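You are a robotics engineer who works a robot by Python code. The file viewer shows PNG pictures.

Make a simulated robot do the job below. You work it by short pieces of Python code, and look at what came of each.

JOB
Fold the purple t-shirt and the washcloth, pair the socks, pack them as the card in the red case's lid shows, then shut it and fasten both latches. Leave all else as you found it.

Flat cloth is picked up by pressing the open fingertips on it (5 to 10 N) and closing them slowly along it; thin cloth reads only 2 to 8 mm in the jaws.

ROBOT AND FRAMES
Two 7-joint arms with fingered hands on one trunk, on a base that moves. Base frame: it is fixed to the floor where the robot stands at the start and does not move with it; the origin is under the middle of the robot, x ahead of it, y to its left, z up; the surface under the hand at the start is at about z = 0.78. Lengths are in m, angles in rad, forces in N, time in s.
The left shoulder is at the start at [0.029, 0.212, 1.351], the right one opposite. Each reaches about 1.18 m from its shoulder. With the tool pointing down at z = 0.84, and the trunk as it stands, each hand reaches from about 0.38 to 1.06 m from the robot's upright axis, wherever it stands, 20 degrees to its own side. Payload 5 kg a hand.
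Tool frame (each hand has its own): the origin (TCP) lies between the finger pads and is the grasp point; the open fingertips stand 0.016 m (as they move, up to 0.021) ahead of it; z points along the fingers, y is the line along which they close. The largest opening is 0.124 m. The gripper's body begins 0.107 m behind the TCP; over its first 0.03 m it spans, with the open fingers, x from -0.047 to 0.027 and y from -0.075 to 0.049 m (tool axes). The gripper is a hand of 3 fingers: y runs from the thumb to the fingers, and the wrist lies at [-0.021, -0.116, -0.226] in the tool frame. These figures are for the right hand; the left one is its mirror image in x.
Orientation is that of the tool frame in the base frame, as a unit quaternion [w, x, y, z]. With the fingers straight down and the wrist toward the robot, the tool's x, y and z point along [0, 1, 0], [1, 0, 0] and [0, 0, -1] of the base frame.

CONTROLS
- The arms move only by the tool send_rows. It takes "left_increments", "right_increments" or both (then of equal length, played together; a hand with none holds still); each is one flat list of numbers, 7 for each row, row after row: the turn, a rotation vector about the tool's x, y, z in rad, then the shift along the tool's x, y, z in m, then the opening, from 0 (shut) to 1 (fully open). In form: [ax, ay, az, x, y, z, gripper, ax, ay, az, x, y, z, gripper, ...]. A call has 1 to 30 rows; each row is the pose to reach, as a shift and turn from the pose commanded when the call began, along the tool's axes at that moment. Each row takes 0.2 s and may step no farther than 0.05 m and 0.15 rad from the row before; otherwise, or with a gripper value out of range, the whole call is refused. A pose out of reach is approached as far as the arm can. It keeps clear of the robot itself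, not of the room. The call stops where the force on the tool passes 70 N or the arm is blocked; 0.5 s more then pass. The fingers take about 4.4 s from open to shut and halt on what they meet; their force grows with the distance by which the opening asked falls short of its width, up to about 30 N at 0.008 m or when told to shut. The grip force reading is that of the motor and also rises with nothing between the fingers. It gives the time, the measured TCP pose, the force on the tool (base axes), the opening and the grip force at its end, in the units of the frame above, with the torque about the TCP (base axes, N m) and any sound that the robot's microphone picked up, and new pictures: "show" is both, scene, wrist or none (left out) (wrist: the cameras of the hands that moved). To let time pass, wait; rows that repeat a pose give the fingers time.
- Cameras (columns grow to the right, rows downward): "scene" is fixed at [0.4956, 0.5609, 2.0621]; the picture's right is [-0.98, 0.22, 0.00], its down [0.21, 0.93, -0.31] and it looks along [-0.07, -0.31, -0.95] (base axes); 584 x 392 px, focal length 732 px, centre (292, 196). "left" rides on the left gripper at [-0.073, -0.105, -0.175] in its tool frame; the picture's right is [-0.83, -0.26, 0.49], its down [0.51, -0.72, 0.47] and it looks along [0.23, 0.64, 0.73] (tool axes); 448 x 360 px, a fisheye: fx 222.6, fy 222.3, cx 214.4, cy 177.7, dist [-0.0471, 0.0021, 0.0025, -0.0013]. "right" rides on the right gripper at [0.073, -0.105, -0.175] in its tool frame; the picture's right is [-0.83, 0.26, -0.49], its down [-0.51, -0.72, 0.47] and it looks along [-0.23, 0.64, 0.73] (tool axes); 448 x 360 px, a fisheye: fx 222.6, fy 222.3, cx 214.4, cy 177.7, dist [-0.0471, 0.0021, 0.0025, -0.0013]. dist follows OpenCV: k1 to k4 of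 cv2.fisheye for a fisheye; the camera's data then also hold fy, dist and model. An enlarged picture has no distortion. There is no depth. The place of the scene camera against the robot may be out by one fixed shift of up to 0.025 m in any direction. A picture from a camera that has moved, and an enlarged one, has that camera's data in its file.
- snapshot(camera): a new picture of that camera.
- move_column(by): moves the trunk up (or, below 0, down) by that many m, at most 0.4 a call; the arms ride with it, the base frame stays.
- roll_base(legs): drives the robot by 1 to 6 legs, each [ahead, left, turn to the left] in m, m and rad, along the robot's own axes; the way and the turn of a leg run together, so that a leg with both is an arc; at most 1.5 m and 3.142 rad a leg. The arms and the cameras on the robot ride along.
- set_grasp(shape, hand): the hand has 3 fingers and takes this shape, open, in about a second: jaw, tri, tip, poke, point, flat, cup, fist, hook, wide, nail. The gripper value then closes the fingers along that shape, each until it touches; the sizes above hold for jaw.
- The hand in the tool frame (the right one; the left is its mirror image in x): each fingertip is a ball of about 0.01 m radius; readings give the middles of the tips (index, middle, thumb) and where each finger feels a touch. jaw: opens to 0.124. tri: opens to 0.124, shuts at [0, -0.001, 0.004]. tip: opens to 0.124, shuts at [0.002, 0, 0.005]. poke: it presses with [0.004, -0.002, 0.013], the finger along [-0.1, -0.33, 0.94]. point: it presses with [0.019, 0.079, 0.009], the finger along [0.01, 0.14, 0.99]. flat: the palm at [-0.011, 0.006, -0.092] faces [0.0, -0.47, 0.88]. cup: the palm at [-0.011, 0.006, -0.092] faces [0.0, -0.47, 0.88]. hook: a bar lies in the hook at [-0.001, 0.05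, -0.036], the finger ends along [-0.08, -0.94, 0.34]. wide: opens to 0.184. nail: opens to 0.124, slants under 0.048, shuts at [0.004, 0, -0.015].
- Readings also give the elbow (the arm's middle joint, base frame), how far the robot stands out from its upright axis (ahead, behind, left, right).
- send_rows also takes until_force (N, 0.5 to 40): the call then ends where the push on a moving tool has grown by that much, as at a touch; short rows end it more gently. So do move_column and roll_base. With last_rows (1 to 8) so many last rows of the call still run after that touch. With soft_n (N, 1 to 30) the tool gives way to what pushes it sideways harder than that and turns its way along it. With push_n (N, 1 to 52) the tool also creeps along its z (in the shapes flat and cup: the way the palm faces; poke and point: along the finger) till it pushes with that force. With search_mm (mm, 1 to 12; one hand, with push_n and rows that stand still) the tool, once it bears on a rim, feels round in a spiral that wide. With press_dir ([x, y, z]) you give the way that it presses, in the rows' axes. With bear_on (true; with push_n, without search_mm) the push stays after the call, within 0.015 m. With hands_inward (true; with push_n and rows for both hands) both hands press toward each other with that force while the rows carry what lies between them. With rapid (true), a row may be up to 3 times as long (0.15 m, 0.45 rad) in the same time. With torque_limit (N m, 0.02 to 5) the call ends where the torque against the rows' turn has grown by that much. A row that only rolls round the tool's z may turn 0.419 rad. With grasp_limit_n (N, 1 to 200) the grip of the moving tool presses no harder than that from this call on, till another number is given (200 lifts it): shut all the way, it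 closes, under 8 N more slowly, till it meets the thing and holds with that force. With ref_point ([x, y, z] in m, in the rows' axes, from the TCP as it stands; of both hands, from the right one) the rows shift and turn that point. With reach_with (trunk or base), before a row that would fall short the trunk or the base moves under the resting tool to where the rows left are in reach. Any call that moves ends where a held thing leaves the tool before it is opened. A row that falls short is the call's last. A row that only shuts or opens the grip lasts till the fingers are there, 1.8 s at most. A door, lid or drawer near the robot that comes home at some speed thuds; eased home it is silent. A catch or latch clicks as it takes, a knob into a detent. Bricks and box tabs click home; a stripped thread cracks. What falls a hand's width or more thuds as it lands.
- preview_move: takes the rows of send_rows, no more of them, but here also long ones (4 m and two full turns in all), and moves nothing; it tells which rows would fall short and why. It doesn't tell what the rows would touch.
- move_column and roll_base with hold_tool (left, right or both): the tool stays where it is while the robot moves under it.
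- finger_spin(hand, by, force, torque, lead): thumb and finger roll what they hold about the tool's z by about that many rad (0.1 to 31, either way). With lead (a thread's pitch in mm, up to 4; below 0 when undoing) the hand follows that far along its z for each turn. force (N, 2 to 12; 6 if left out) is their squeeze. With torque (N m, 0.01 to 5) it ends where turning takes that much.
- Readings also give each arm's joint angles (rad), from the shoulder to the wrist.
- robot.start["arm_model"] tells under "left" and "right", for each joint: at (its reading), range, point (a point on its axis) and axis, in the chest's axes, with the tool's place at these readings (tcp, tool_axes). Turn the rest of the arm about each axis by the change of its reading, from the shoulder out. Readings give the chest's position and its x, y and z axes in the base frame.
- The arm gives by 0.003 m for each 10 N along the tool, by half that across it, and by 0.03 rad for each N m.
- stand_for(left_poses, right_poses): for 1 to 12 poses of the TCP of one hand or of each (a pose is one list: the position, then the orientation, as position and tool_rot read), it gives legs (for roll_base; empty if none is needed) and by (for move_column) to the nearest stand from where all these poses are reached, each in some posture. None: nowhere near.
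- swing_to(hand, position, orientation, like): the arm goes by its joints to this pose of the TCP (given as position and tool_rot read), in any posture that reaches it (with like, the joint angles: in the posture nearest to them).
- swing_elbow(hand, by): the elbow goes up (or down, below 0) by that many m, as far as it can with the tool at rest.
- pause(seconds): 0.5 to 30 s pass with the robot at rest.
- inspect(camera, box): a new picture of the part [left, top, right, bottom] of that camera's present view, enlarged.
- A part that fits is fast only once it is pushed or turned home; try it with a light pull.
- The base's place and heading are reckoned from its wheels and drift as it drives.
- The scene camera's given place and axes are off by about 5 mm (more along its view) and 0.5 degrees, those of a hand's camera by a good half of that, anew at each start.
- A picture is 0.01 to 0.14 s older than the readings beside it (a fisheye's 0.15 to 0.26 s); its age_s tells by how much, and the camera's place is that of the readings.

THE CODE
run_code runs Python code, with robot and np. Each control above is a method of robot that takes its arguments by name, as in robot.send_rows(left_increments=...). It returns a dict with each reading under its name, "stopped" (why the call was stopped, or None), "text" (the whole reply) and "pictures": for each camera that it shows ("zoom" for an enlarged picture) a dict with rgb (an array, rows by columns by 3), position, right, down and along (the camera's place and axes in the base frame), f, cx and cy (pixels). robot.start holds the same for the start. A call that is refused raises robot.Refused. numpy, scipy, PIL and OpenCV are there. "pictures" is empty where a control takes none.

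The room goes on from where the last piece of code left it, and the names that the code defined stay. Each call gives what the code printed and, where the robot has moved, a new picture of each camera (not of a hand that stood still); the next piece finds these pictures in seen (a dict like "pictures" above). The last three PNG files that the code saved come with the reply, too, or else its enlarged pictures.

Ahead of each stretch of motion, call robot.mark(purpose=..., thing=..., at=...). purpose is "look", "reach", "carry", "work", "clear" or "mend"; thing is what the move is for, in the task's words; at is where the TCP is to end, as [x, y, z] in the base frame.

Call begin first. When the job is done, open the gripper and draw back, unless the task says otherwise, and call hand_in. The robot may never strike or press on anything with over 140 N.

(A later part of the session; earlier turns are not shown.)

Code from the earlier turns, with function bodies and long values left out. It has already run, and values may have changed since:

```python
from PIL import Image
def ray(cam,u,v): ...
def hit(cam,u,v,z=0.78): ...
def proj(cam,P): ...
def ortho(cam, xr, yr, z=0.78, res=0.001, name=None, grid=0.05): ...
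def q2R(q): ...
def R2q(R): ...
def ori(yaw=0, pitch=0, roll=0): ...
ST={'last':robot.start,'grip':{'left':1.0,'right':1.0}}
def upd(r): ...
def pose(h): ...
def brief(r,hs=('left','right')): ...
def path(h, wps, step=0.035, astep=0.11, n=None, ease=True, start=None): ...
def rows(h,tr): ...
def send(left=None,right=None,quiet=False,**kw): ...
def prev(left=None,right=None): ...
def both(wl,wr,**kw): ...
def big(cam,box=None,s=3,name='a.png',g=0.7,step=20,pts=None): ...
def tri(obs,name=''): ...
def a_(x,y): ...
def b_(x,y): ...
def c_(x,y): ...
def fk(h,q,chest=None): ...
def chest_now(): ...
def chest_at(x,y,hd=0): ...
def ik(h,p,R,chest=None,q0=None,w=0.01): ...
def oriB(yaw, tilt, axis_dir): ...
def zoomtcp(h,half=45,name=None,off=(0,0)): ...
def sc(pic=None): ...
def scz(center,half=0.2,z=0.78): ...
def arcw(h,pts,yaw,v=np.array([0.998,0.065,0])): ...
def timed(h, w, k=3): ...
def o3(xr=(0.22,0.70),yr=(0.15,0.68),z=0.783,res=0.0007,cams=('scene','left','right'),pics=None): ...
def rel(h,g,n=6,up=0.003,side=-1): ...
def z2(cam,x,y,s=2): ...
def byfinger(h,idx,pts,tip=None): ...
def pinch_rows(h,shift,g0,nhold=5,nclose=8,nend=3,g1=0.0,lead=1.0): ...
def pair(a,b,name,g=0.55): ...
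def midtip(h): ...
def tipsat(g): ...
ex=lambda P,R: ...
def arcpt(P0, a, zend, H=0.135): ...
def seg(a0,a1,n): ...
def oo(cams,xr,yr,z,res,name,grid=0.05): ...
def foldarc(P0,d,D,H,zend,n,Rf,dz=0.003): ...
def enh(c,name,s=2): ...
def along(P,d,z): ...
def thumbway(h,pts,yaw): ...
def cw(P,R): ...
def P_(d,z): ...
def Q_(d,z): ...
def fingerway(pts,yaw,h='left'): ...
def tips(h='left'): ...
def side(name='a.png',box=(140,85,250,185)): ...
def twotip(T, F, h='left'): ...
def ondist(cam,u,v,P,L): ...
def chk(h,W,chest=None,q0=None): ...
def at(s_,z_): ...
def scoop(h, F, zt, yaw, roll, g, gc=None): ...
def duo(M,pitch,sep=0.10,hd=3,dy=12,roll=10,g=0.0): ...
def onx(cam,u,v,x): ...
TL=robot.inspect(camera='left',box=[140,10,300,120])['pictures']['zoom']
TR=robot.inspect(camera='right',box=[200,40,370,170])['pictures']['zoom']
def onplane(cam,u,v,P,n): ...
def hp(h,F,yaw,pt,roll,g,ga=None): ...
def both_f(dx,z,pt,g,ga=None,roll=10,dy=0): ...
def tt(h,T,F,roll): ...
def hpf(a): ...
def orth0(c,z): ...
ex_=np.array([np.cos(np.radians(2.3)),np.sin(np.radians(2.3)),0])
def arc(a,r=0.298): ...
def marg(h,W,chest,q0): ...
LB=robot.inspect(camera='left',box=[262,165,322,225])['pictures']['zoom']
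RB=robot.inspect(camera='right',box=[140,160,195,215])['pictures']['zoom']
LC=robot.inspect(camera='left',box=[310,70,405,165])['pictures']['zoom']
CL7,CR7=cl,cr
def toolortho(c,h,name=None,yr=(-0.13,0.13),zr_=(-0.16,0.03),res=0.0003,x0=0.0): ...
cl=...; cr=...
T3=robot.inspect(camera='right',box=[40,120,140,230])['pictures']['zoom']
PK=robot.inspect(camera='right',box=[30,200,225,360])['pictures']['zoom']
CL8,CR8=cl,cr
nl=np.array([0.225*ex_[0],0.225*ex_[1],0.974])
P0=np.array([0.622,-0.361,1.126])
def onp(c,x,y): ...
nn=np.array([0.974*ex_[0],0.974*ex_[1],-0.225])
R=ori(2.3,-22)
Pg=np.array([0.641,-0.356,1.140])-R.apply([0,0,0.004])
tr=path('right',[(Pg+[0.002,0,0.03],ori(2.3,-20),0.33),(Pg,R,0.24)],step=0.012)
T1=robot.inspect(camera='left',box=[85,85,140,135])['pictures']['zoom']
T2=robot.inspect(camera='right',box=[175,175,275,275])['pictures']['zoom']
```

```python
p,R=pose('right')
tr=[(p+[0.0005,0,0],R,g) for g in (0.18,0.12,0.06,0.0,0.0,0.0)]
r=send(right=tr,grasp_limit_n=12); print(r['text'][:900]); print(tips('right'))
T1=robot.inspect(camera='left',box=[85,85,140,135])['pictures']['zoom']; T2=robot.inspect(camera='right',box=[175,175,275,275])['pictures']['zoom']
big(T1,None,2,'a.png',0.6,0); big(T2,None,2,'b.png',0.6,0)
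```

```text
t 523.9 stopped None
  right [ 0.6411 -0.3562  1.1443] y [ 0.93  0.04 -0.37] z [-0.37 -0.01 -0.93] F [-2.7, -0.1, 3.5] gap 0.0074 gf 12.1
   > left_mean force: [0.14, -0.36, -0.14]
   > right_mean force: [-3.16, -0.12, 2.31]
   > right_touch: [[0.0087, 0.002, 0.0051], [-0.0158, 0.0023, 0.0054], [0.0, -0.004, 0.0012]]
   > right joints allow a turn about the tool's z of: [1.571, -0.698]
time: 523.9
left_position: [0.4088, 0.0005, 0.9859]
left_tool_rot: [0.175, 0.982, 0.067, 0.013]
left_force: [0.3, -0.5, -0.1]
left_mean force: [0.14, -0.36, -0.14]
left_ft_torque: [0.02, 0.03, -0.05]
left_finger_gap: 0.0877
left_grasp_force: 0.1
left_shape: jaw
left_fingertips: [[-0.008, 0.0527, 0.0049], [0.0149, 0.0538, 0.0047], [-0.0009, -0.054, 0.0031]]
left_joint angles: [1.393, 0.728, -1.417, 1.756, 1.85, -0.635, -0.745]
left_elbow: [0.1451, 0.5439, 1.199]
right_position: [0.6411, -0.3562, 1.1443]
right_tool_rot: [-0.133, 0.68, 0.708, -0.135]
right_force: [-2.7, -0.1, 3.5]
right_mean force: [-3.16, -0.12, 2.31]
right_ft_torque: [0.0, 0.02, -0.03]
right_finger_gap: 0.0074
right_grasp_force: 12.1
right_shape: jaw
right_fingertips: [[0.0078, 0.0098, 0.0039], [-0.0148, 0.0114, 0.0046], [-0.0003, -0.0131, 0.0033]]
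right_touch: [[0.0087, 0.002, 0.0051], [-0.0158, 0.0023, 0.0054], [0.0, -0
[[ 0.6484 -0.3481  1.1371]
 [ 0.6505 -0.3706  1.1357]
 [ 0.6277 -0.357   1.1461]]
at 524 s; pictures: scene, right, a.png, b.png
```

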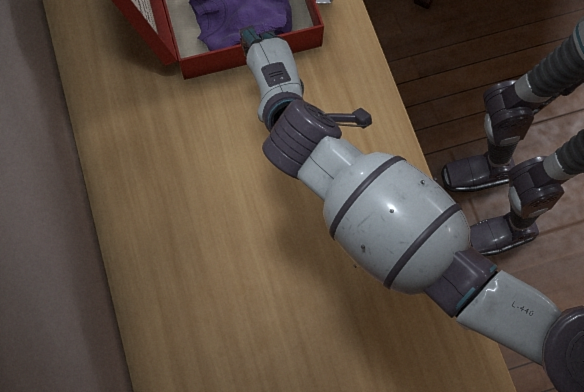

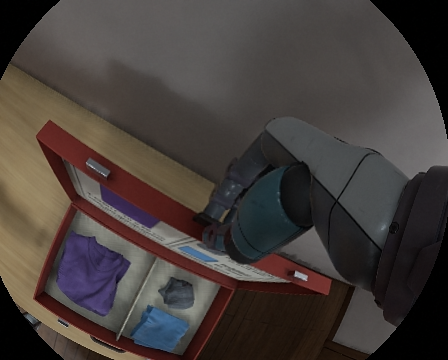

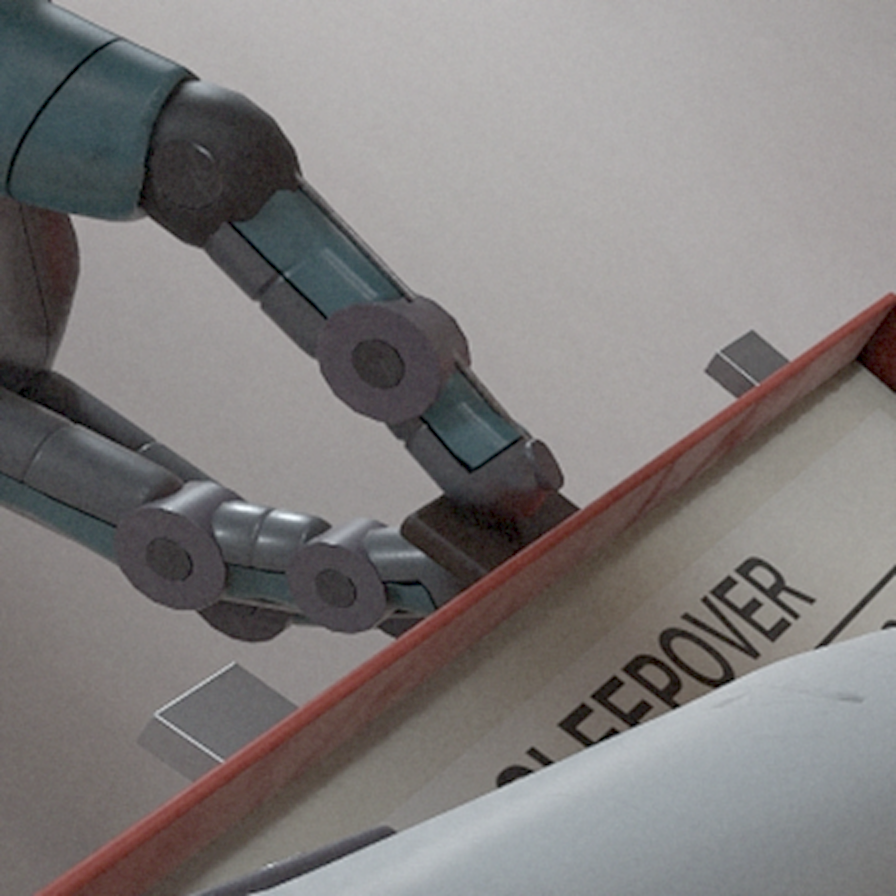

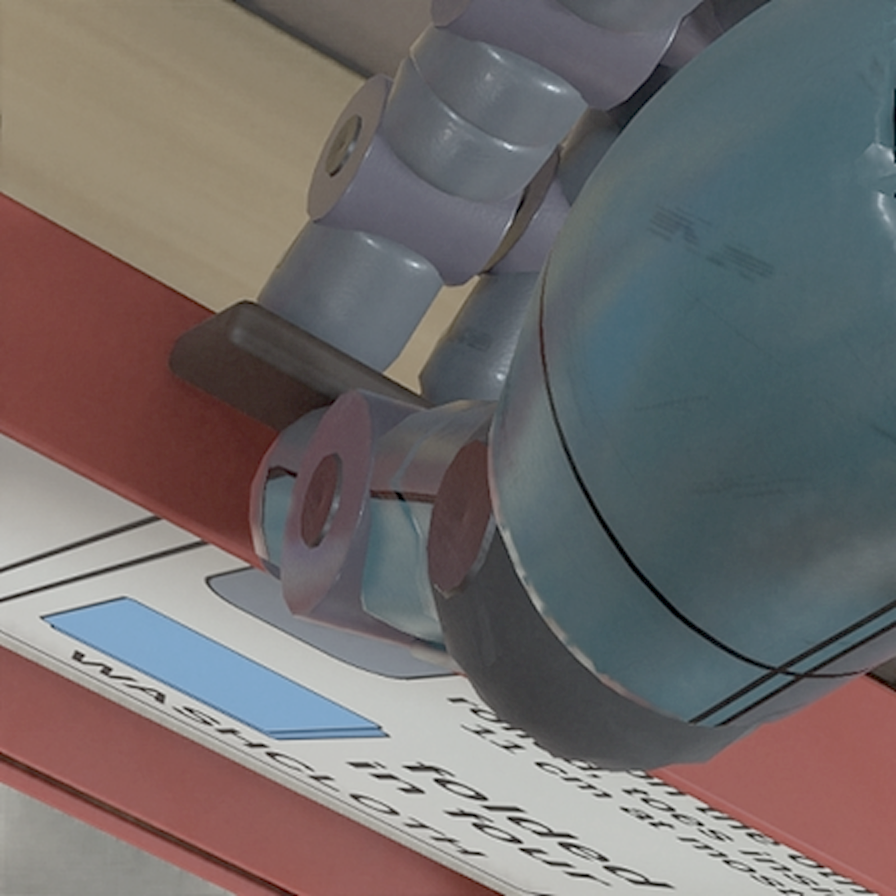

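```python
p,R=pose('right'); Pp=p+R.apply([0,0,0.004])
H=np.array([0.5605,-0.365,0.857]); ey_=np.array([-ex_[1],ex_[0],0]); H=H+ey_*((Pp-H)@ey_)
d=Pp-H; r0=np.hypot(d@ex_,d[2]); a0=np.degrees(np.arctan2(d[2],-(d@ex_))); print(r0,a0,H)
def lidpose(a,rr,g=0.0):
    pt=-22+(a0-a)*(94/(a0-4)); R=ori(2.3,pt)
    return (arc(a,rr)-R.apply([0,0,0.004]),R,g)
w=np.array([0.4,0.8,1,1,1,1,1,1,1,1,0.8,0.4]); A=a0+(50-a0)*np.cumsum(w)/w.sum()
tr=[lidpose(a,r0-0.002*(a0-a)/(a0-50)) for a in A]
full=tr+[lidpose(a,r0-0.002) for a in (43,36,29,22,15,9,4)]
pv=prev(right=full)
if 'every row' in pv['text']:
    robot.mark(purpose='work',thing="shut the red case's lid",at=full[-1][0].round(3).tolist())
    r=send(right=tr); print([l for l in r['text'].split('\n') if 'elbow' in l or 'sound' in l])
    cl=robot.snapshot(camera='left')['pictures']['left']; u,v=proj(cl,[pose('right')[0]])[0].astype(int)
    T1=robot.inspect(camera='left',box=[int(u-30),int(v-30),int(u+30),int(v+30)])['pictures']['zoom']; T2=robot.inspect(camera='right',box=[175,175,275,275])['pictures']['zoom']
    big(T1,None,2,'a.png',0.6,0); big(T2,None,2,'b.png',0.6,0)
```

```text
0.2944929587735739 105.64130121435682 [ 0.5603 -0.3594  0.857 ]
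every row is in reach
right fingertips at the last pose, as now bent (base frame): [[0.272, -0.364, 0.888], [0.273, -0.387, 0.889], [0.264, -0.373, 0.866]]
t 526.8 stopped None
  right [ 0.3694 -0.3656  1.0879] y [0.87 0.04 0.49] z [ 0.49  0.02 -0.87] F [-3.8, 3.0, 4.2] gap 0.0048 gf 12.5
   > right_touch: [[0.0084, 0.004, 0.0061], [-0.016, 0.0042, 0.0064], [0.0013, -0.0035, 0.0007]]
   > right joints allow a turn about the tool's z of: [2.618, -4.887]
['left_elbow: [0.146, 0.5451, 1.1999]', 'right_elbow: [-0.2191, -0.5451, 1.051]']
at 527 s; pictures: scene, right, a.png, b.png
```

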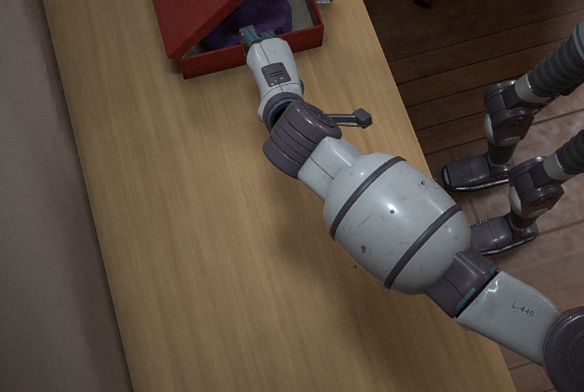

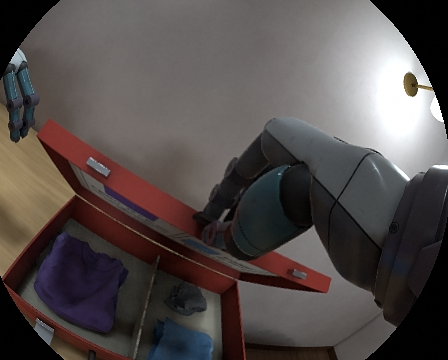

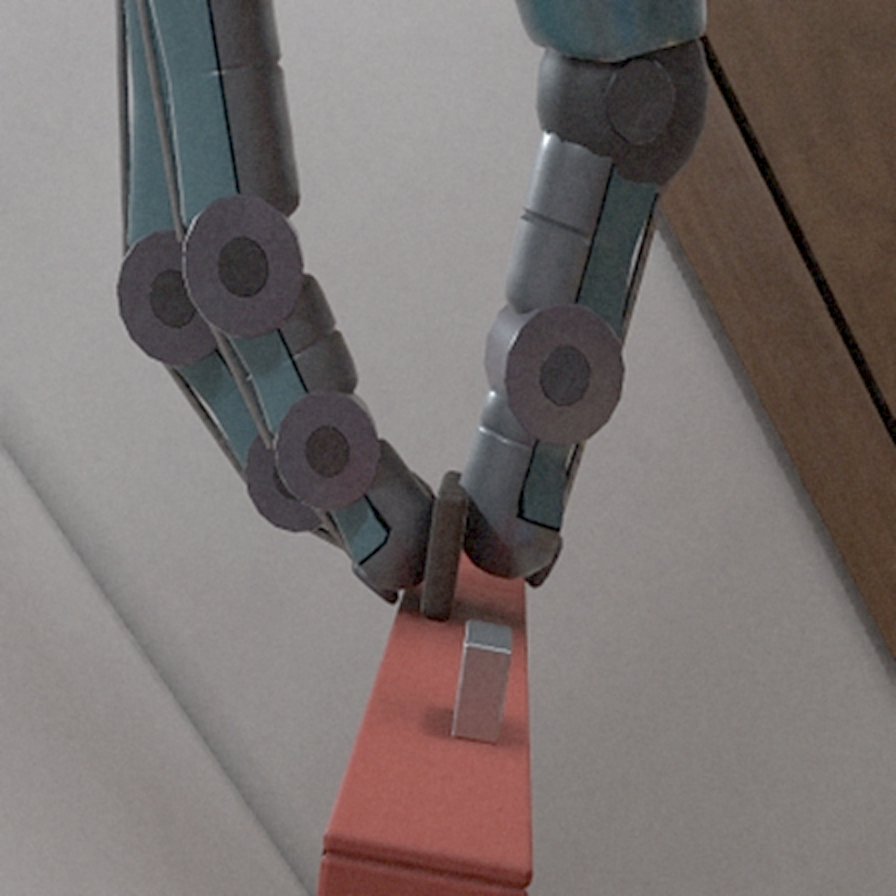

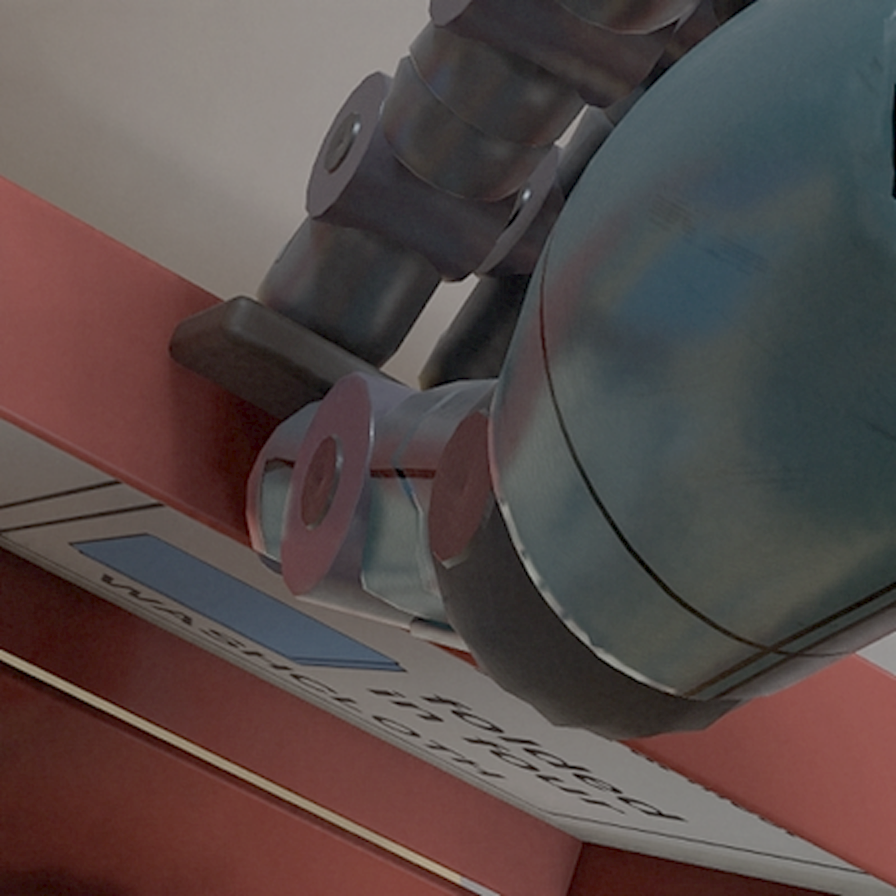

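```python
H=H+ey_*0.0008
w=np.array([0.5,0.9,1,1,1,1,1,0.9,0.7,0.4]); A=50+(8-50)*np.cumsum(w)/w.sum()
tr=[lidpose(a,r0-0.002+0.002*min(1,(50-a)/20)) for a in A]
r=send(right=tr); print([l for l in r['text'].split('\n') if 'elbow' in l or 'sound' in l])
cl=robot.snapshot(camera='left')['pictures']['left']; u,v=proj(cl,[pose('right')[0]])[0].astype(int)
T1=robot.inspect(camera='left',box=[int(u-40),int(v-30),int(u+50),int(v+60)])['pictures']['zoom']; T2=robot.inspect(camera='right',box=[150,175,275,300])['pictures']['zoom']
big(T1,None,2,'a.png',0.6,0); big(T2,None,2,'b.png',0.6,0)
```

```text
t 529.2 stopped None
  right [ 0.266  -0.3721  0.8973] y [0.37 0.02 0.93] z [ 0.93  0.04 -0.37] F [-2.1, 0.7, -1.2] gap 0.0048 gf 12.1
   > right_touch: [[0.0083, 0.0041, 0.0069], [-0.0151, 0.0039, 0.0073], [-0.0001, -0.0049, -0.0003]]
   > right joints allow a turn about the tool's z of: [0.698, -2.094]
['left_elbow: [0.146, 0.5451, 1.1999]', 'right_elbow: [-0.4171, -0.372, 0.9681]']
at 529 s; pictures: scene, right, a.png, b.png
```

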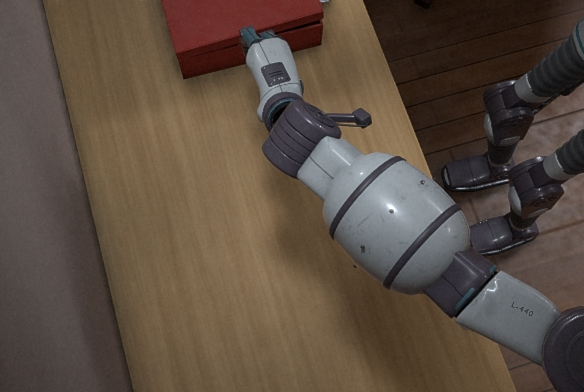

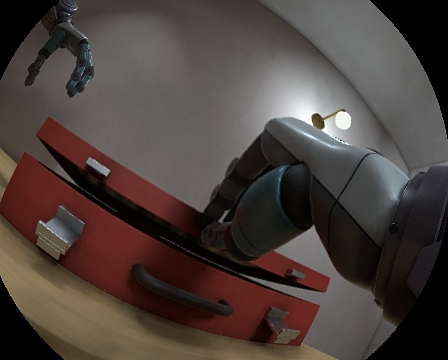

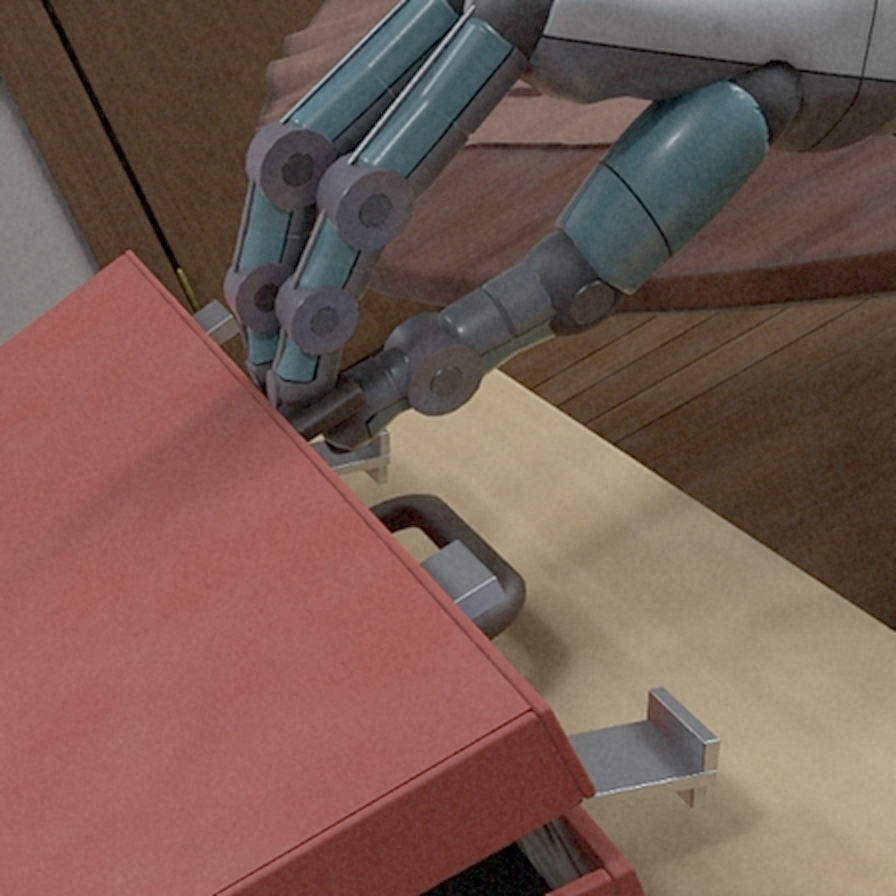

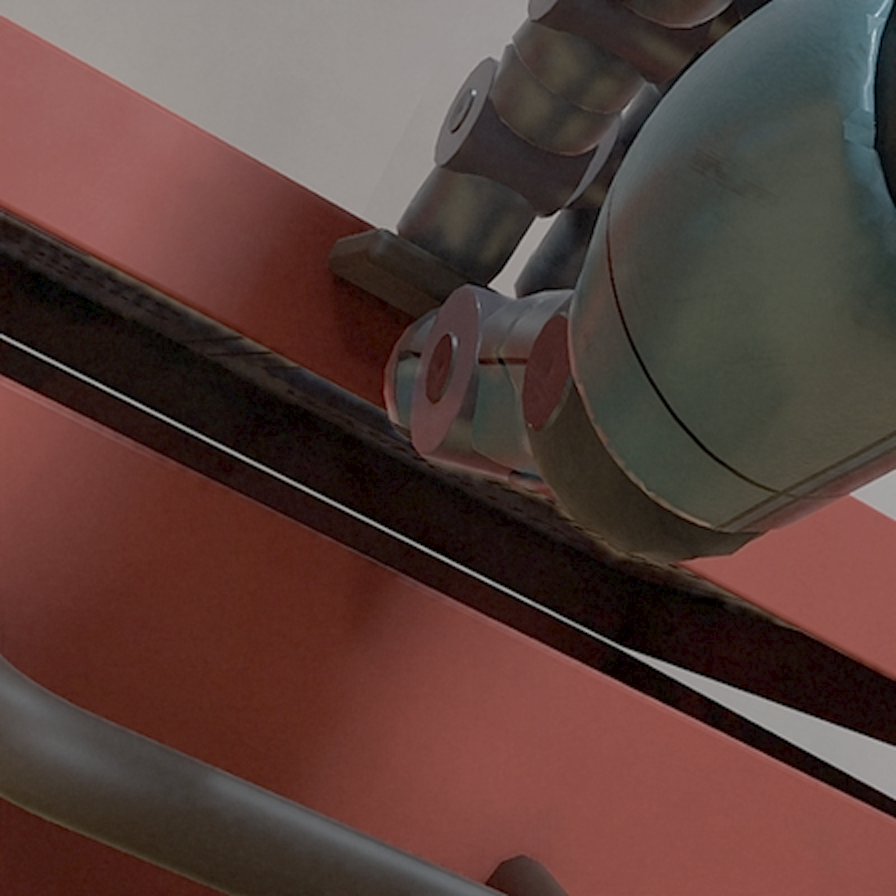

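```python
tr=[lidpose(a,r0+0.0005) for a in (7.2,6.4,5.6,4.9,4.3,3.8,3.3,2.9,2.5,2.1)]
r=send(right=tr,until_force=5); print([l for l in r['text'].split('\n') if 'elbow' in l or 'sound' in l])
cr=robot.snapshot(camera='right')['pictures']['right']; cl=robot.snapshot(camera='left')['pictures']['left']
RD_=robot.inspect(camera='right',box=[15,150,125,290])['pictures']['zoom']; RE=robot.inspect(camera='right',box=[250,275,335,360])['pictures']['zoom']
LD=robot.inspect(camera='left',box=[295,125,345,175])['pictures']['zoom']; LE=robot.inspect(camera='left',box=[268,95,308,135])['pictures']['zoom']
big(RD_,None,2,'a.png',0.6,0); big(RE,None,2,'b.png',0.55,0)
Image.fromarray(np.hstack([big(LD,None,2,'c.png',0.6,0),big(LE,None,2,'c.png',0.6,0)])).save('c.png')
```

```text
t 531.6 stopped stopped in row 9 (right hand): the force on the tool changed by as much as was asked; the commanded pose now lies on the row's line, as far along as the tool got
  right [ 0.2634 -0.3718  0.8754] y [0.29 0.01 0.96] z [ 0.96  0.04 -0.29] F [0.8, -0.5, -0.9] gap 0.0063 gf 11.7
   > right_touch: [[0.0086, 0.0046, 0.0076], [-0.0163, 0.0041, 0.007], [-0.0007, -0.0041, -0.0003]]
   > right joints allow a turn about the tool's z of: [0.873, -2.269]
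   > stopped in row 9 (right hand): the force on the tool changed by as much as was asked; the commanded pose now lies on the row's line, as far along as the tool got
['left_elbow: [0.1459, 0.545, 1.1989]', 'right_elbow: [-0.4069, -0.36, 0.957]']
at 532 s; pictures: scene, right, a.png, b.png, c.png
```

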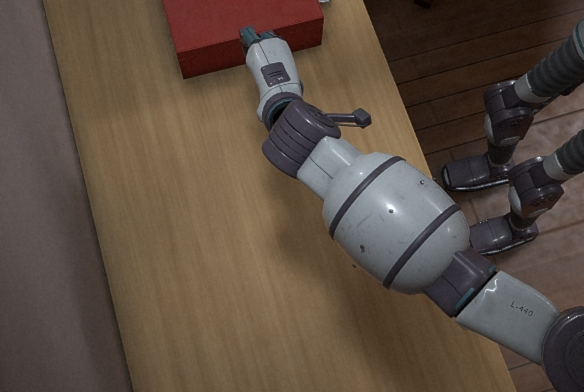

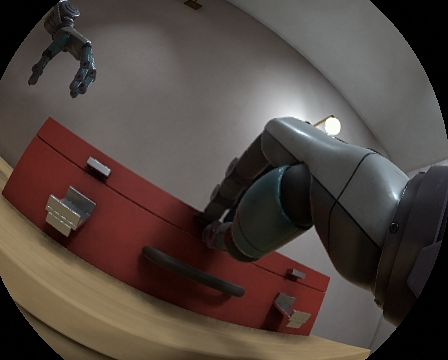

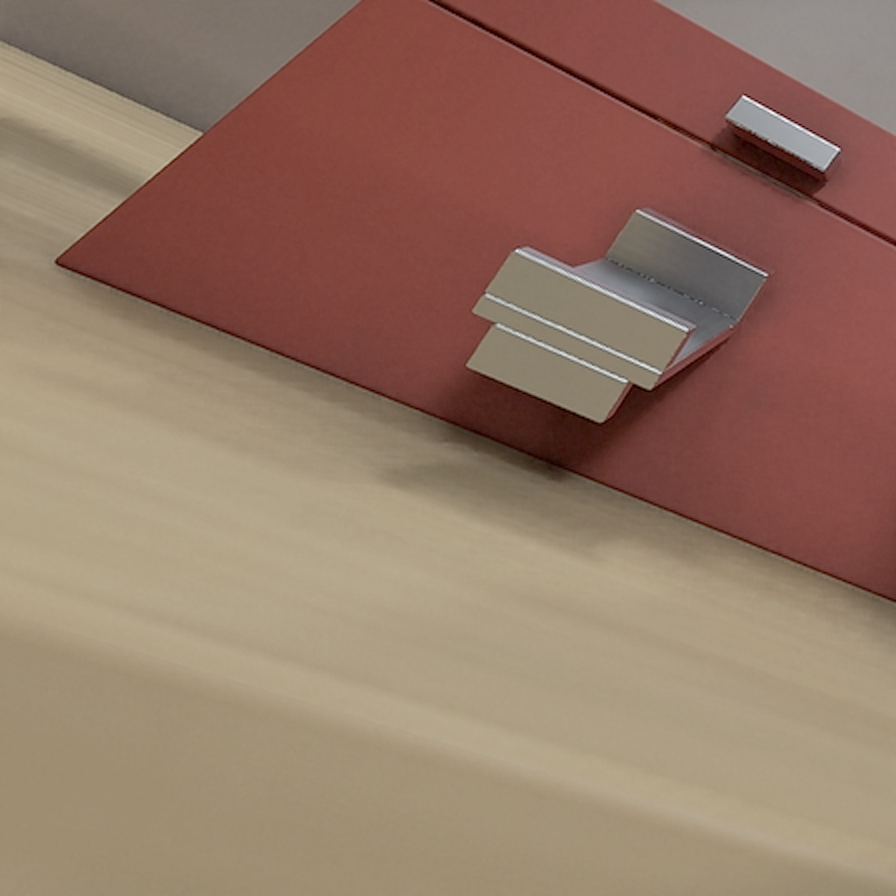

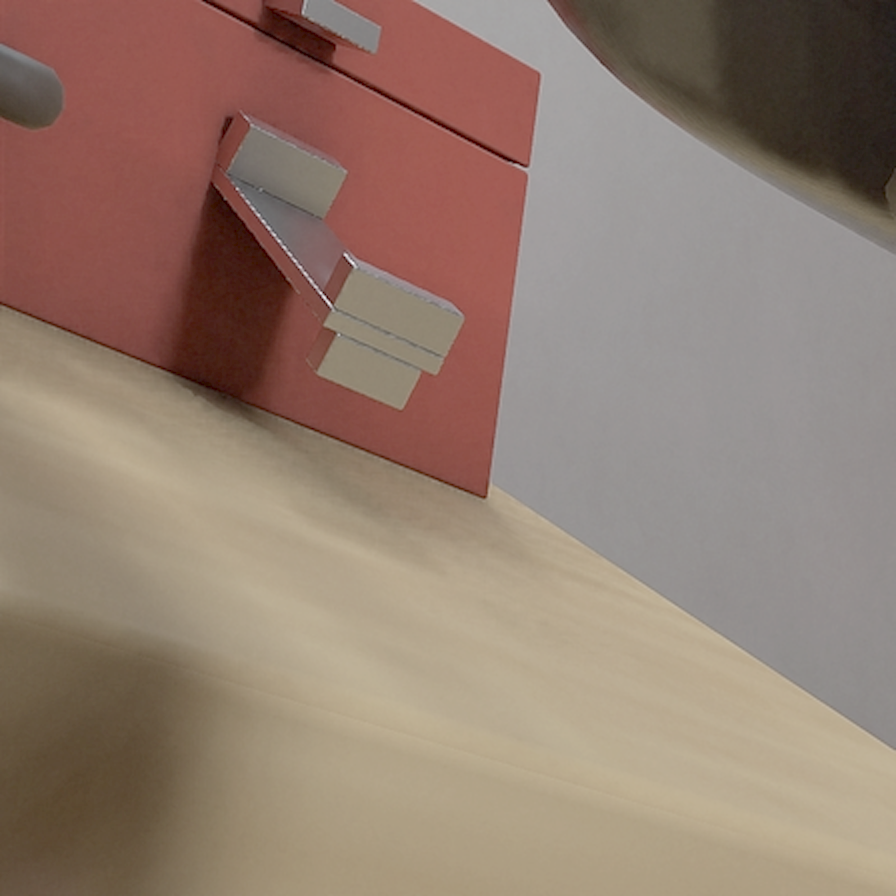

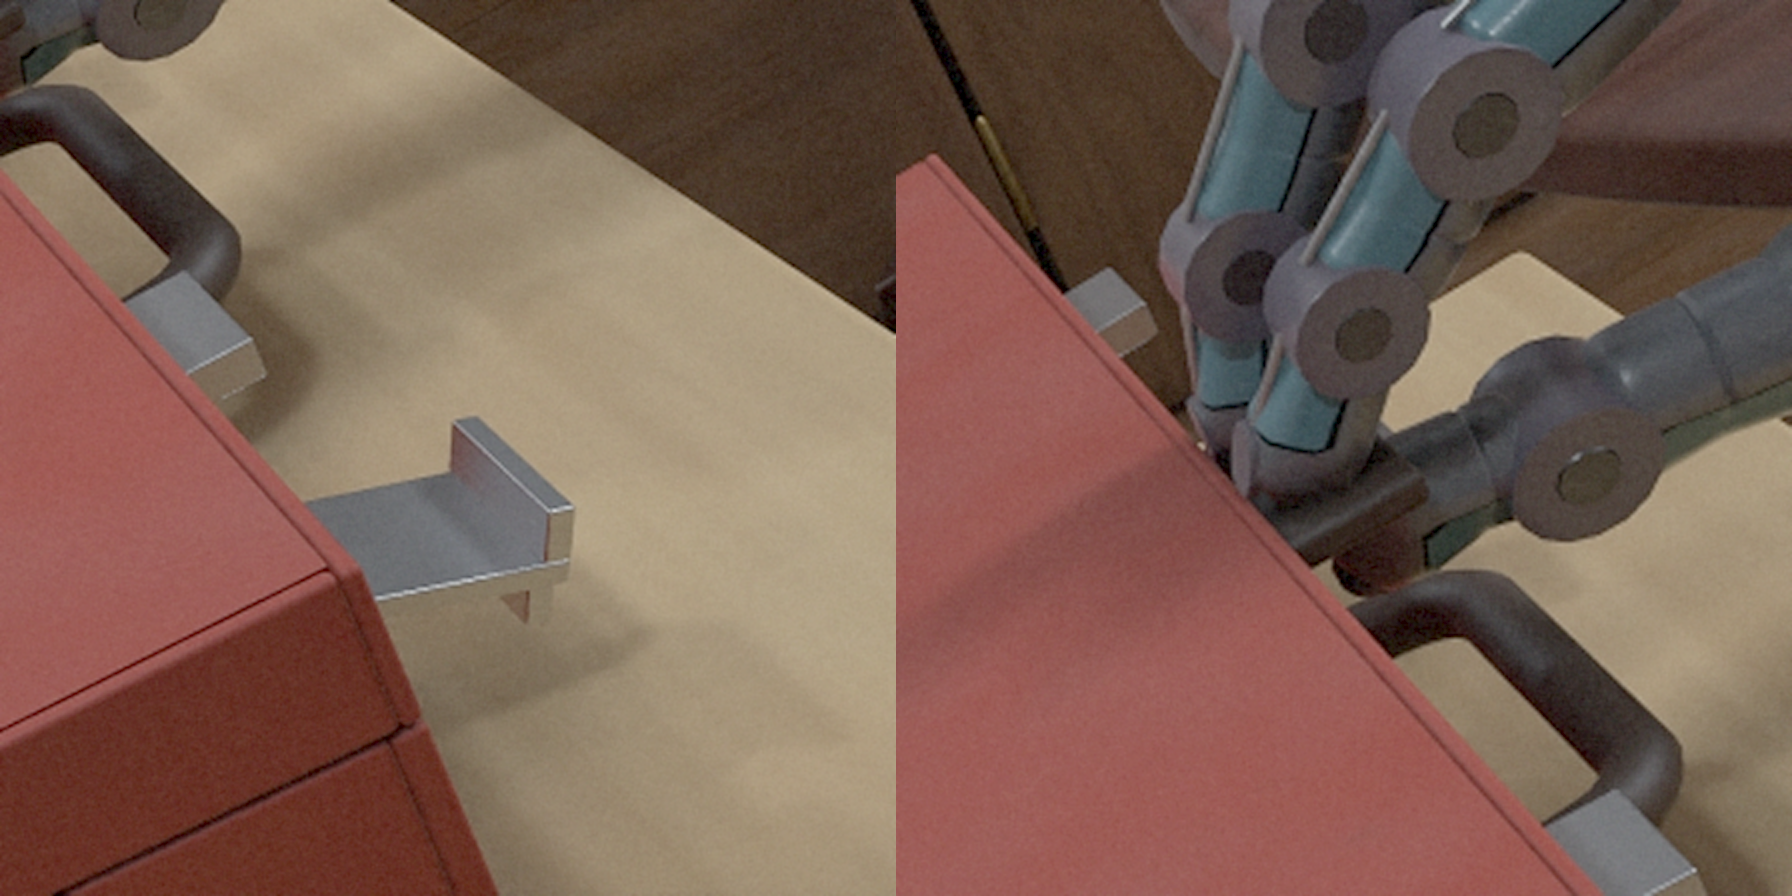

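```python
print(np.round(RD_['position'],3))
tri([z2(RD_,517,248),z2(LD,573,508),z2(LB,448,679),z2(RB,327,208)],'L hook top LF')
tri([z2(RD_,517,248),z2(LD,573,508)],'L hook top LF')
tri([z2(RD_,690,330),z2(LD,479,417)],'L hook top RF')
tri([z2(RD_,472,312),z2(LD,569,580)],'L plate bottom LF')
tri([z2(RD_,467,367),z2(LD,551,618)],'L lower lip LF')
tri([z2(RD_,743,96),z2(LD,250,339)],'L catch top LF'); tri([z2(RD_,727,117),z2(LD,265,376)],'L catch bottom LF'); tri([z2(RD_,840,149),z2(LD,186,269)],'L catch top RF')
tri([z2(RD_,55,264),(cl,331.3,195)],'case bottom FL')
# right latch: right camera with earlier left view
tri([z2(RE,355,263),z2(LC,546,488)],'R hook top LF'); tri([z2(RE,464,316),z2(LC,622,426)],'R hook top RF')
tri([z2(RE,243,113),z2(LC,426,407)],'R root LB'); tri([z2(RE,347,171),z2(LC,515,354)],'R root RF'); tri([z2(RE,487,498),z2(LC,591,353)],'case bottom FR')
tri([z2(RE,308,0),z2(LE,1144-896,302)],'R catch top LF');tri([z2(RE,381,27),z2(LE,1110-896,267)],'R catch top RF')
tri([z2(RE,540,73),z2(LE,935-896,155)],'lid top FR'); tri([(cr,50.5,117),z2(LD,360,570)],'lid top FL')
# heights on the case's front plane
for n,c,a in [('case bottom FL',RD_,(55,264)),('case bottom FR',RE,(487,498)),('rim FR',RE,(528,170)),('top FR',RE,(540,73))]:
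    print(n,onplane(c,a[0]/2-0.5,a[1]/2-0.5,np.array([0.2838,-0.365,0.8]),ex_).round(4))
```

```text
[ 0.063 -0.307  0.826]
L hook top LF [ 0.2348 -0.2299  0.8199] [1.4 2.5 3.6 1.2]
L hook top LF [ 0.2338 -0.2324  0.82  ] [1. 1.]
L hook top RF [ 0.2349 -0.2643  0.8195] [0.8 0.8]
L plate bottom LF [ 0.2374 -0.2326  0.8075] [1.3 1.3]
L lower lip LF [ 0.2407 -0.2367  0.7989] [1.3 1.3]
L catch top LF [ 0.2645 -0.234   0.8709] [0.7 0.7]
L catch bottom LF [ 0.2646 -0.2341  0.8643] [0.5 0.5]
L catch top RF [ 0.2654 -0.2595  0.8709] [0.8 0.8]
case bottom FL [ 0.2732 -0.1569  0.7825] [0.9 0.9]
R hook top LF [ 0.2448 -0.4884  0.8175] [3.8 3.8]
R hook top RF [ 0.246  -0.5194  0.8171] [3.6 3.6]
R root LB [ 0.285  -0.488   0.8352] [4.2 4.2]
R root RF [ 0.2812 -0.5186  0.8338] [3.5 3.5]
case bottom FR [ 0.2925 -0.5904  0.7809] [3.5 3.5]
R catch top LF [ 0.2774 -0.4988  0.8687] [1.8 1.8]
R catch top RF [ 0.2783 -0.5227  0.8705] [0.7 0.7]
lid top FR [ 0.2954 -0.5995  0.884 ] [0.8 0.8]
lid top FL [ 0.2737 -0.1576  0.8839] [0.1 0.1]
case bottom FL [ 0.2753 -0.1545  0.7815]
case bottom FR [ 0.2931 -0.5964  0.7817]
rim FR [ 0.2931 -0.5961  0.8568]
top FR [ 0.2931 -0.5959  0.8827]
at 532 s; pictures: none, as the robot has not moved
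```

```python
cl=robot.snapshot(camera='left')['pictures']['left']
ZT=robot.inspect(camera='left',box=[270,0,440,150])['pictures']['zoom']; big(ZT,None,2,'a.png',0.6,0)
Image.fromarray(np.hstack([ortho(c,(-0.5,0.35),(-1.0,-0.2),z=0.75,res=0.0015,grid=0.1) for c in (CL8,PK)])).save('b.png')
for z in (0.72,0.75,0.78):
    E=np.array([hit(PK,(x-896)/2,y/2,z) for x,y in [(1312,893),(1400,810),(1500,735),(1620,668),(1790,622)]]); print(z,E[:,:2].round(3).tolist())
P_,T_,pts=fk('right',np.array(ST['last']['right_joint angles']),None); print(np.round(pts,3))
big(cl,None,2,'c.png',0.6,0,pts=list(pts))
```

```text
0.72 [[-0.069, -0.457], [-0.021, -0.497], [0.033, -0.559], [0.095, -0.662], [0.167, -0.877]]
0.75 [[-0.041, -0.45], [0.005, -0.488], [0.057, -0.547], [0.116, -0.646], [0.184, -0.851]]
0.78 [[-0.013, -0.443], [0.031, -0.479], [0.08, -0.536], [0.137, -0.63], [0.202, -0.826]]
[[-0.206 -0.086  1.349]
 [-0.206 -0.17   1.349]
 [-0.276 -0.225  1.236]
 [-0.408 -0.359  0.957]
 [-0.278 -0.383  0.895]
 [ 0.014 -0.403  0.829]
 [ 0.066 -0.401  0.848]]
at 532 s; pictures: a.png, b.png, c.png
```

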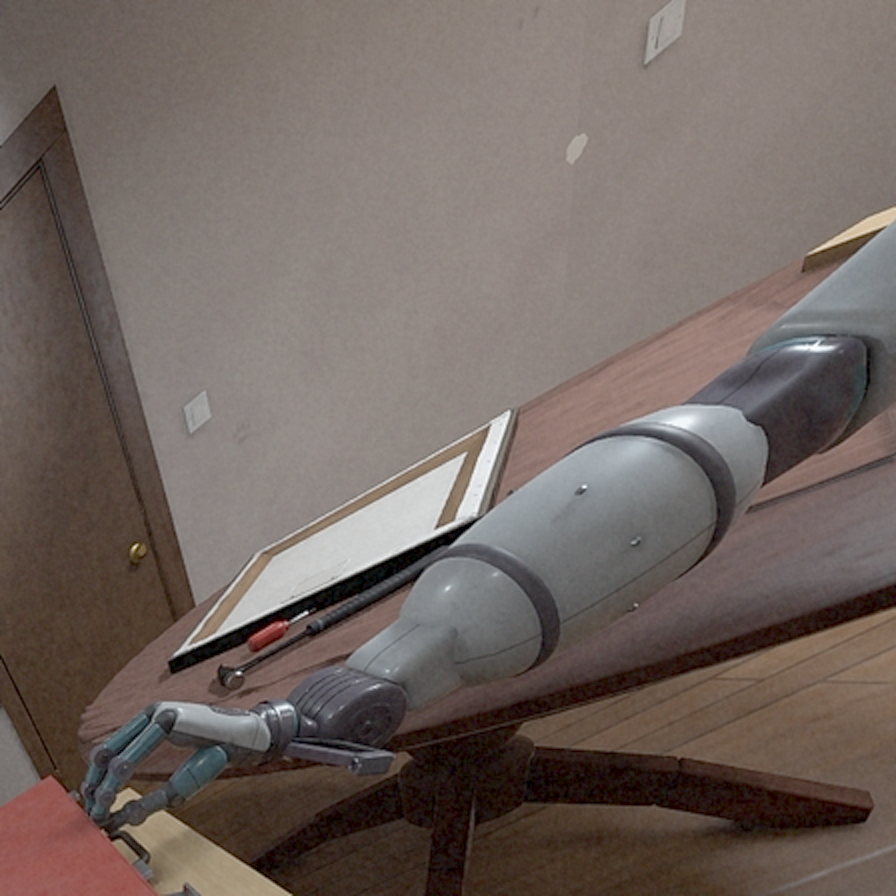

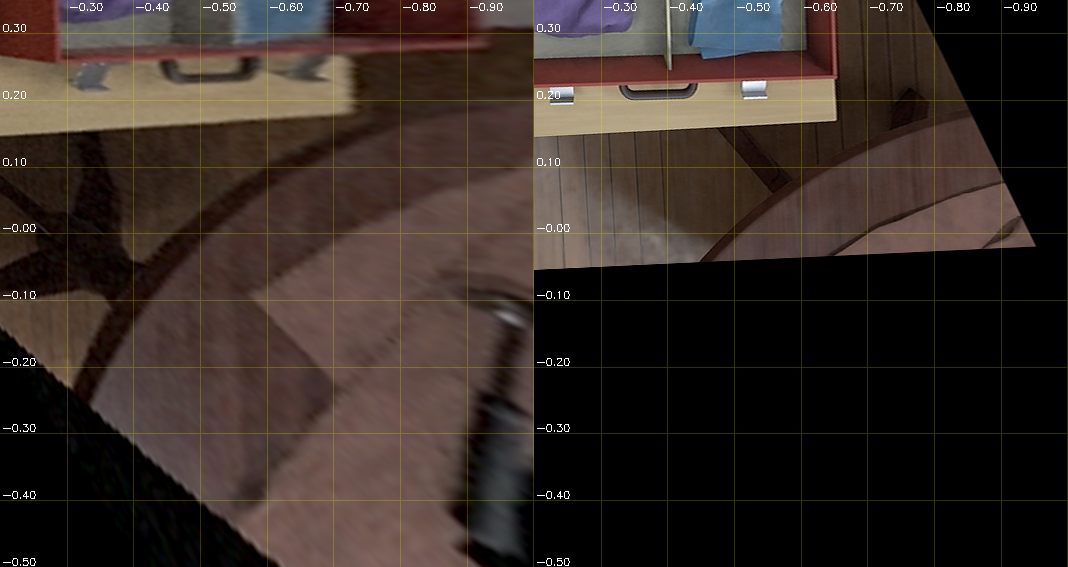

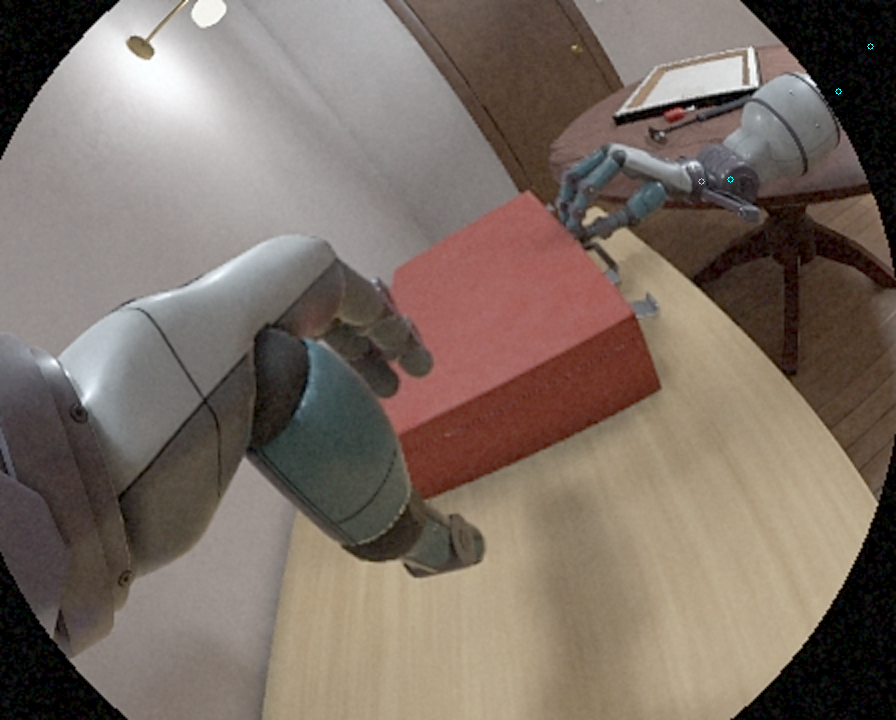

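```python
print(tips('right'), tipsat(0.9))
p,R=pose('right')
wr=[(p,R,0.13)]+thumbway('right',[((0.245,-0.373,0.857),72,0.2),((0.222,-0.39,0.851),70,0.35),((0.215,-0.465,0.83),66,0.65),((0.224,-0.506,0.802),63,0.9)],2.3)
tr=timed('right',wr,[3,2,3,6,7])
tl=path('left',[((0.425,-0.19,0.955),ori(-81,10),0.7),((0.44,-0.36,0.911),ori(-80,1),0.7)],n=len(tr))
pv=prev(tl,tr); chk('right',wr[-1:])
if 'every row' in pv['text']:
    robot.mark(purpose='reach',thing="red case's right latch, with the left hand to steady the lid",at=wr[-1][0].round(3).tolist())
    r=send(tl,tr); print([l for l in r['text'].split('\n') if 'elbow' in l or 'sound' in l]); print(tips('right'),tips('left'))
    cl=robot.snapshot(camera='left')['pictures']['left']; cr=robot.snapshot(camera='right')['pictures']['right']
    print(proj(cl,[(0.25,-0.506,0.81)]),proj(cr,[(0.25,-0.506,0.81)]))
```

```text
[[ 0.2701 -0.3638  0.8851]
 [ 0.2723 -0.3874  0.8859]
 [ 0.2629 -0.372   0.8627]] (array([ 0.    , -0.0659,  0.0035]), array([-0.004 ,  0.0659,  0.005 ]))
every row is in reach
left fingertips at the last pose, as now bent (base frame): [[0.442, -0.413, 0.907], [0.464, -0.409, 0.907], [0.431, -0.307, 0.906]]
right fingertips at the last pose, as now bent (base frame): [[0.258, -0.496, 0.87], [0.261, -0.52, 0.871], [0.247, -0.504, 0.85]]
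[ 0.251 -0.505  0.862] q [-0.39  0.62  0.3   1.76  0.34  0.51  0.36] err 0.000 0.00 margin 0.76 j4 elbow [-0.41 -0.46  1.02] wrist [-0.   -0.54  0.86]
t 536.3 stopped None
  left [ 0.4403 -0.36    0.911 ] y [ 0.17 -0.99  0.02] z [ 0.   -0.02 -1.  ] F [0.2, -0.6, -0.3] gap 0.0877 gf 0.1
  right [ 0.2497 -0.504   0.8623] y [0.45 0.02 0.89] z [ 0.89  0.03 -0.46] F [0.4, -0.1, -0.8] gap 0.0958 gf 0.1
   > left joints allow a turn about the tool's z of: [0.698, -1.745]
   > right joints allow a turn about the tool's z of: [0.873, -3.665]
['left_elbow: [0.2451, 0.1499, 1.217]', 'right_elbow: [-0.409, -0.4529, 1.0198]']
[[ 0.2799 -0.4942  0.9132]
 [ 0.2809 -0.5195  0.9117]
 [ 0.2259 -0.5052  0.8081]] [[ 0.4414 -0.4134  0.9072]
 [ 0.4641 -0.4106  0.9073]
 [ 0.4303 -0.307   0.9068]]
[[335.462  119.8302]] [[192.8615 270.3344]]
at 537 s; pictures: scene, right, left
```

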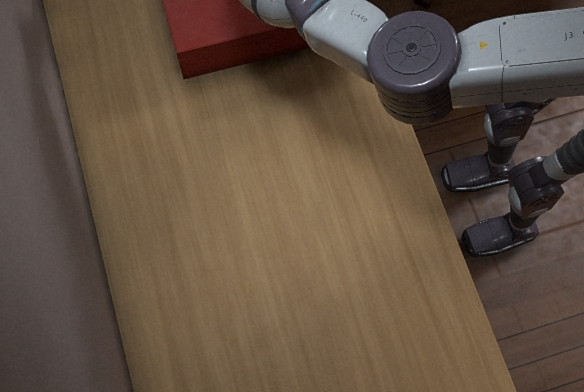

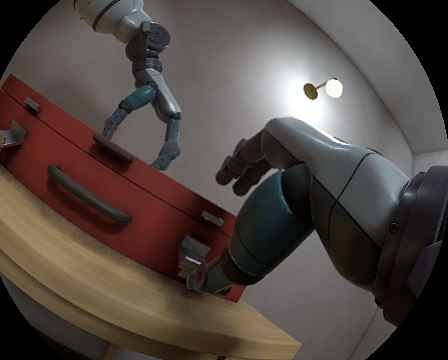

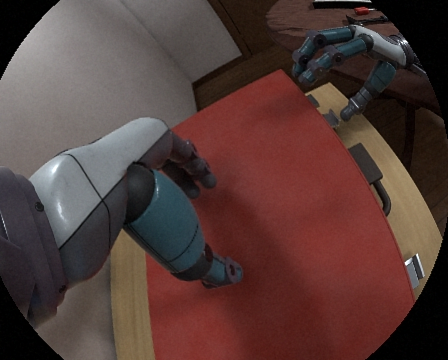

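```python
robot.mark(purpose='work',thing="steady the red case's lid",at=[0.44,-0.36,0.897])
p,R=pose('left'); tl=[(p+[0,0,-0.004],R,0.7),(p+[0,0,-0.008],R,0.7)]+[(p+[0,0,-0.010],R,0.7)]*6
r=send(left=tl,push_n=25,bear_on=True); print(r['text']); print(tips('right'))
A1=robot.inspect(camera='left',box=[300,75,380,150])['pictures']['zoom']; A2=robot.inspect(camera='right',box=[160,200,250,310])['pictures']['zoom']
big(A1,None,2,'a.png',0.6,0); big(A2,None,2,'b.png',0.55,0)
```

```text
t 538.7 stopped None
  left [ 0.4402 -0.3612  0.9006] y [ 0.17 -0.99  0.01] z [ 0.   -0.01 -1.  ] F [1.2, -1.2, 23.4] gap 0.0866 gf 0.1
   > left_mean force: [1.51, -1.93, 25.36]
   > left_still pressing with: 25
   > left_touch: [-, [0.0113, 0.0517, 0.0165], [-0.0044, -0.0613, 0.0151]]
   > right_mean force: [0.47, -0.28, -0.96]
   > left joints allow a turn about the tool's z of: [0.524, -1.745]
time: 538.7
left_position: [0.4402, -0.3612, 0.9006]
left_tool_rot: [0.005, 0.996, 0.085, 0.001]
left_force: [1.2, -1.2, 23.4]
left_mean force: [1.51, -1.93, 25.36]
left_still pressing with: 25
left_ft_torque: [0.46, 0.06, -0.09]
left_finger_gap: 0.0866
left_grasp_force: 0.1
left_shape: jaw
left_fingertips: [[-0.0093, 0.0534, 0.0037], [0.0161, 0.0532, 0.0041], [0.0007, -0.0552, 0.0046]]
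left_touch: [-, [0.0113, 0.0517, 0.0165], [-0.0044, -0.0613, 0.0151]]
left_joint angles: [1.517, -0.157, -1.639, 0.979, 1.539, -0.761, -0.332]
left_elbow: [0.241, 0.143, 1.2099]
right_position: [0.2483, -0.5034, 0.8628]
right_tool_rot: [0.363, 0.592, 0.614, 0.375]
right_force: [0.5, -0.3, -1.0]
right_mean force: [0.47, -0.28, -0.96]
right_ft_torque: [0.0, -0.22, 0.08]
right_finger_gap: 0.1106
right_grasp_force: 0.1
right_shape: jaw
right_fingertips: [[0.0093, 0.0664, 0.0046], [-0.0159, 0.0654, 0.0054], [-0.0005, -0.0656, 0.0032]]
right_joint angles: [-0.396, 0.613, 0.304, 1.761, 0.342, 0.506, 0.351]
right_elbow: [-0.409, -0.4538, 1.0198]
left joints allow a turn about the tool's z of: [0.524, -1.745]
trunk travel left (down, up): [-0.532, 0.031]
robot x, y, heading: [-0.2401, 0.0447, 0.001]
stands out: [0.74, 0.26, 0.29, 0.66]
chest position: [-0.2271, 0.0431, 1.3538]
chest axes: [[0.971, -0.0024, -0.2391], [0.0023, 1.0, -0.0009], [0.2391, 0.0003, 0.971]]
[[ 0.2823 -0.4928  0.9198]
 [ 0.2834 -0.518   0.9186]
 [ 0.2213 -0.505   0.8029]]
at 539 s; pictures: scene, left, a.png, b.png
```

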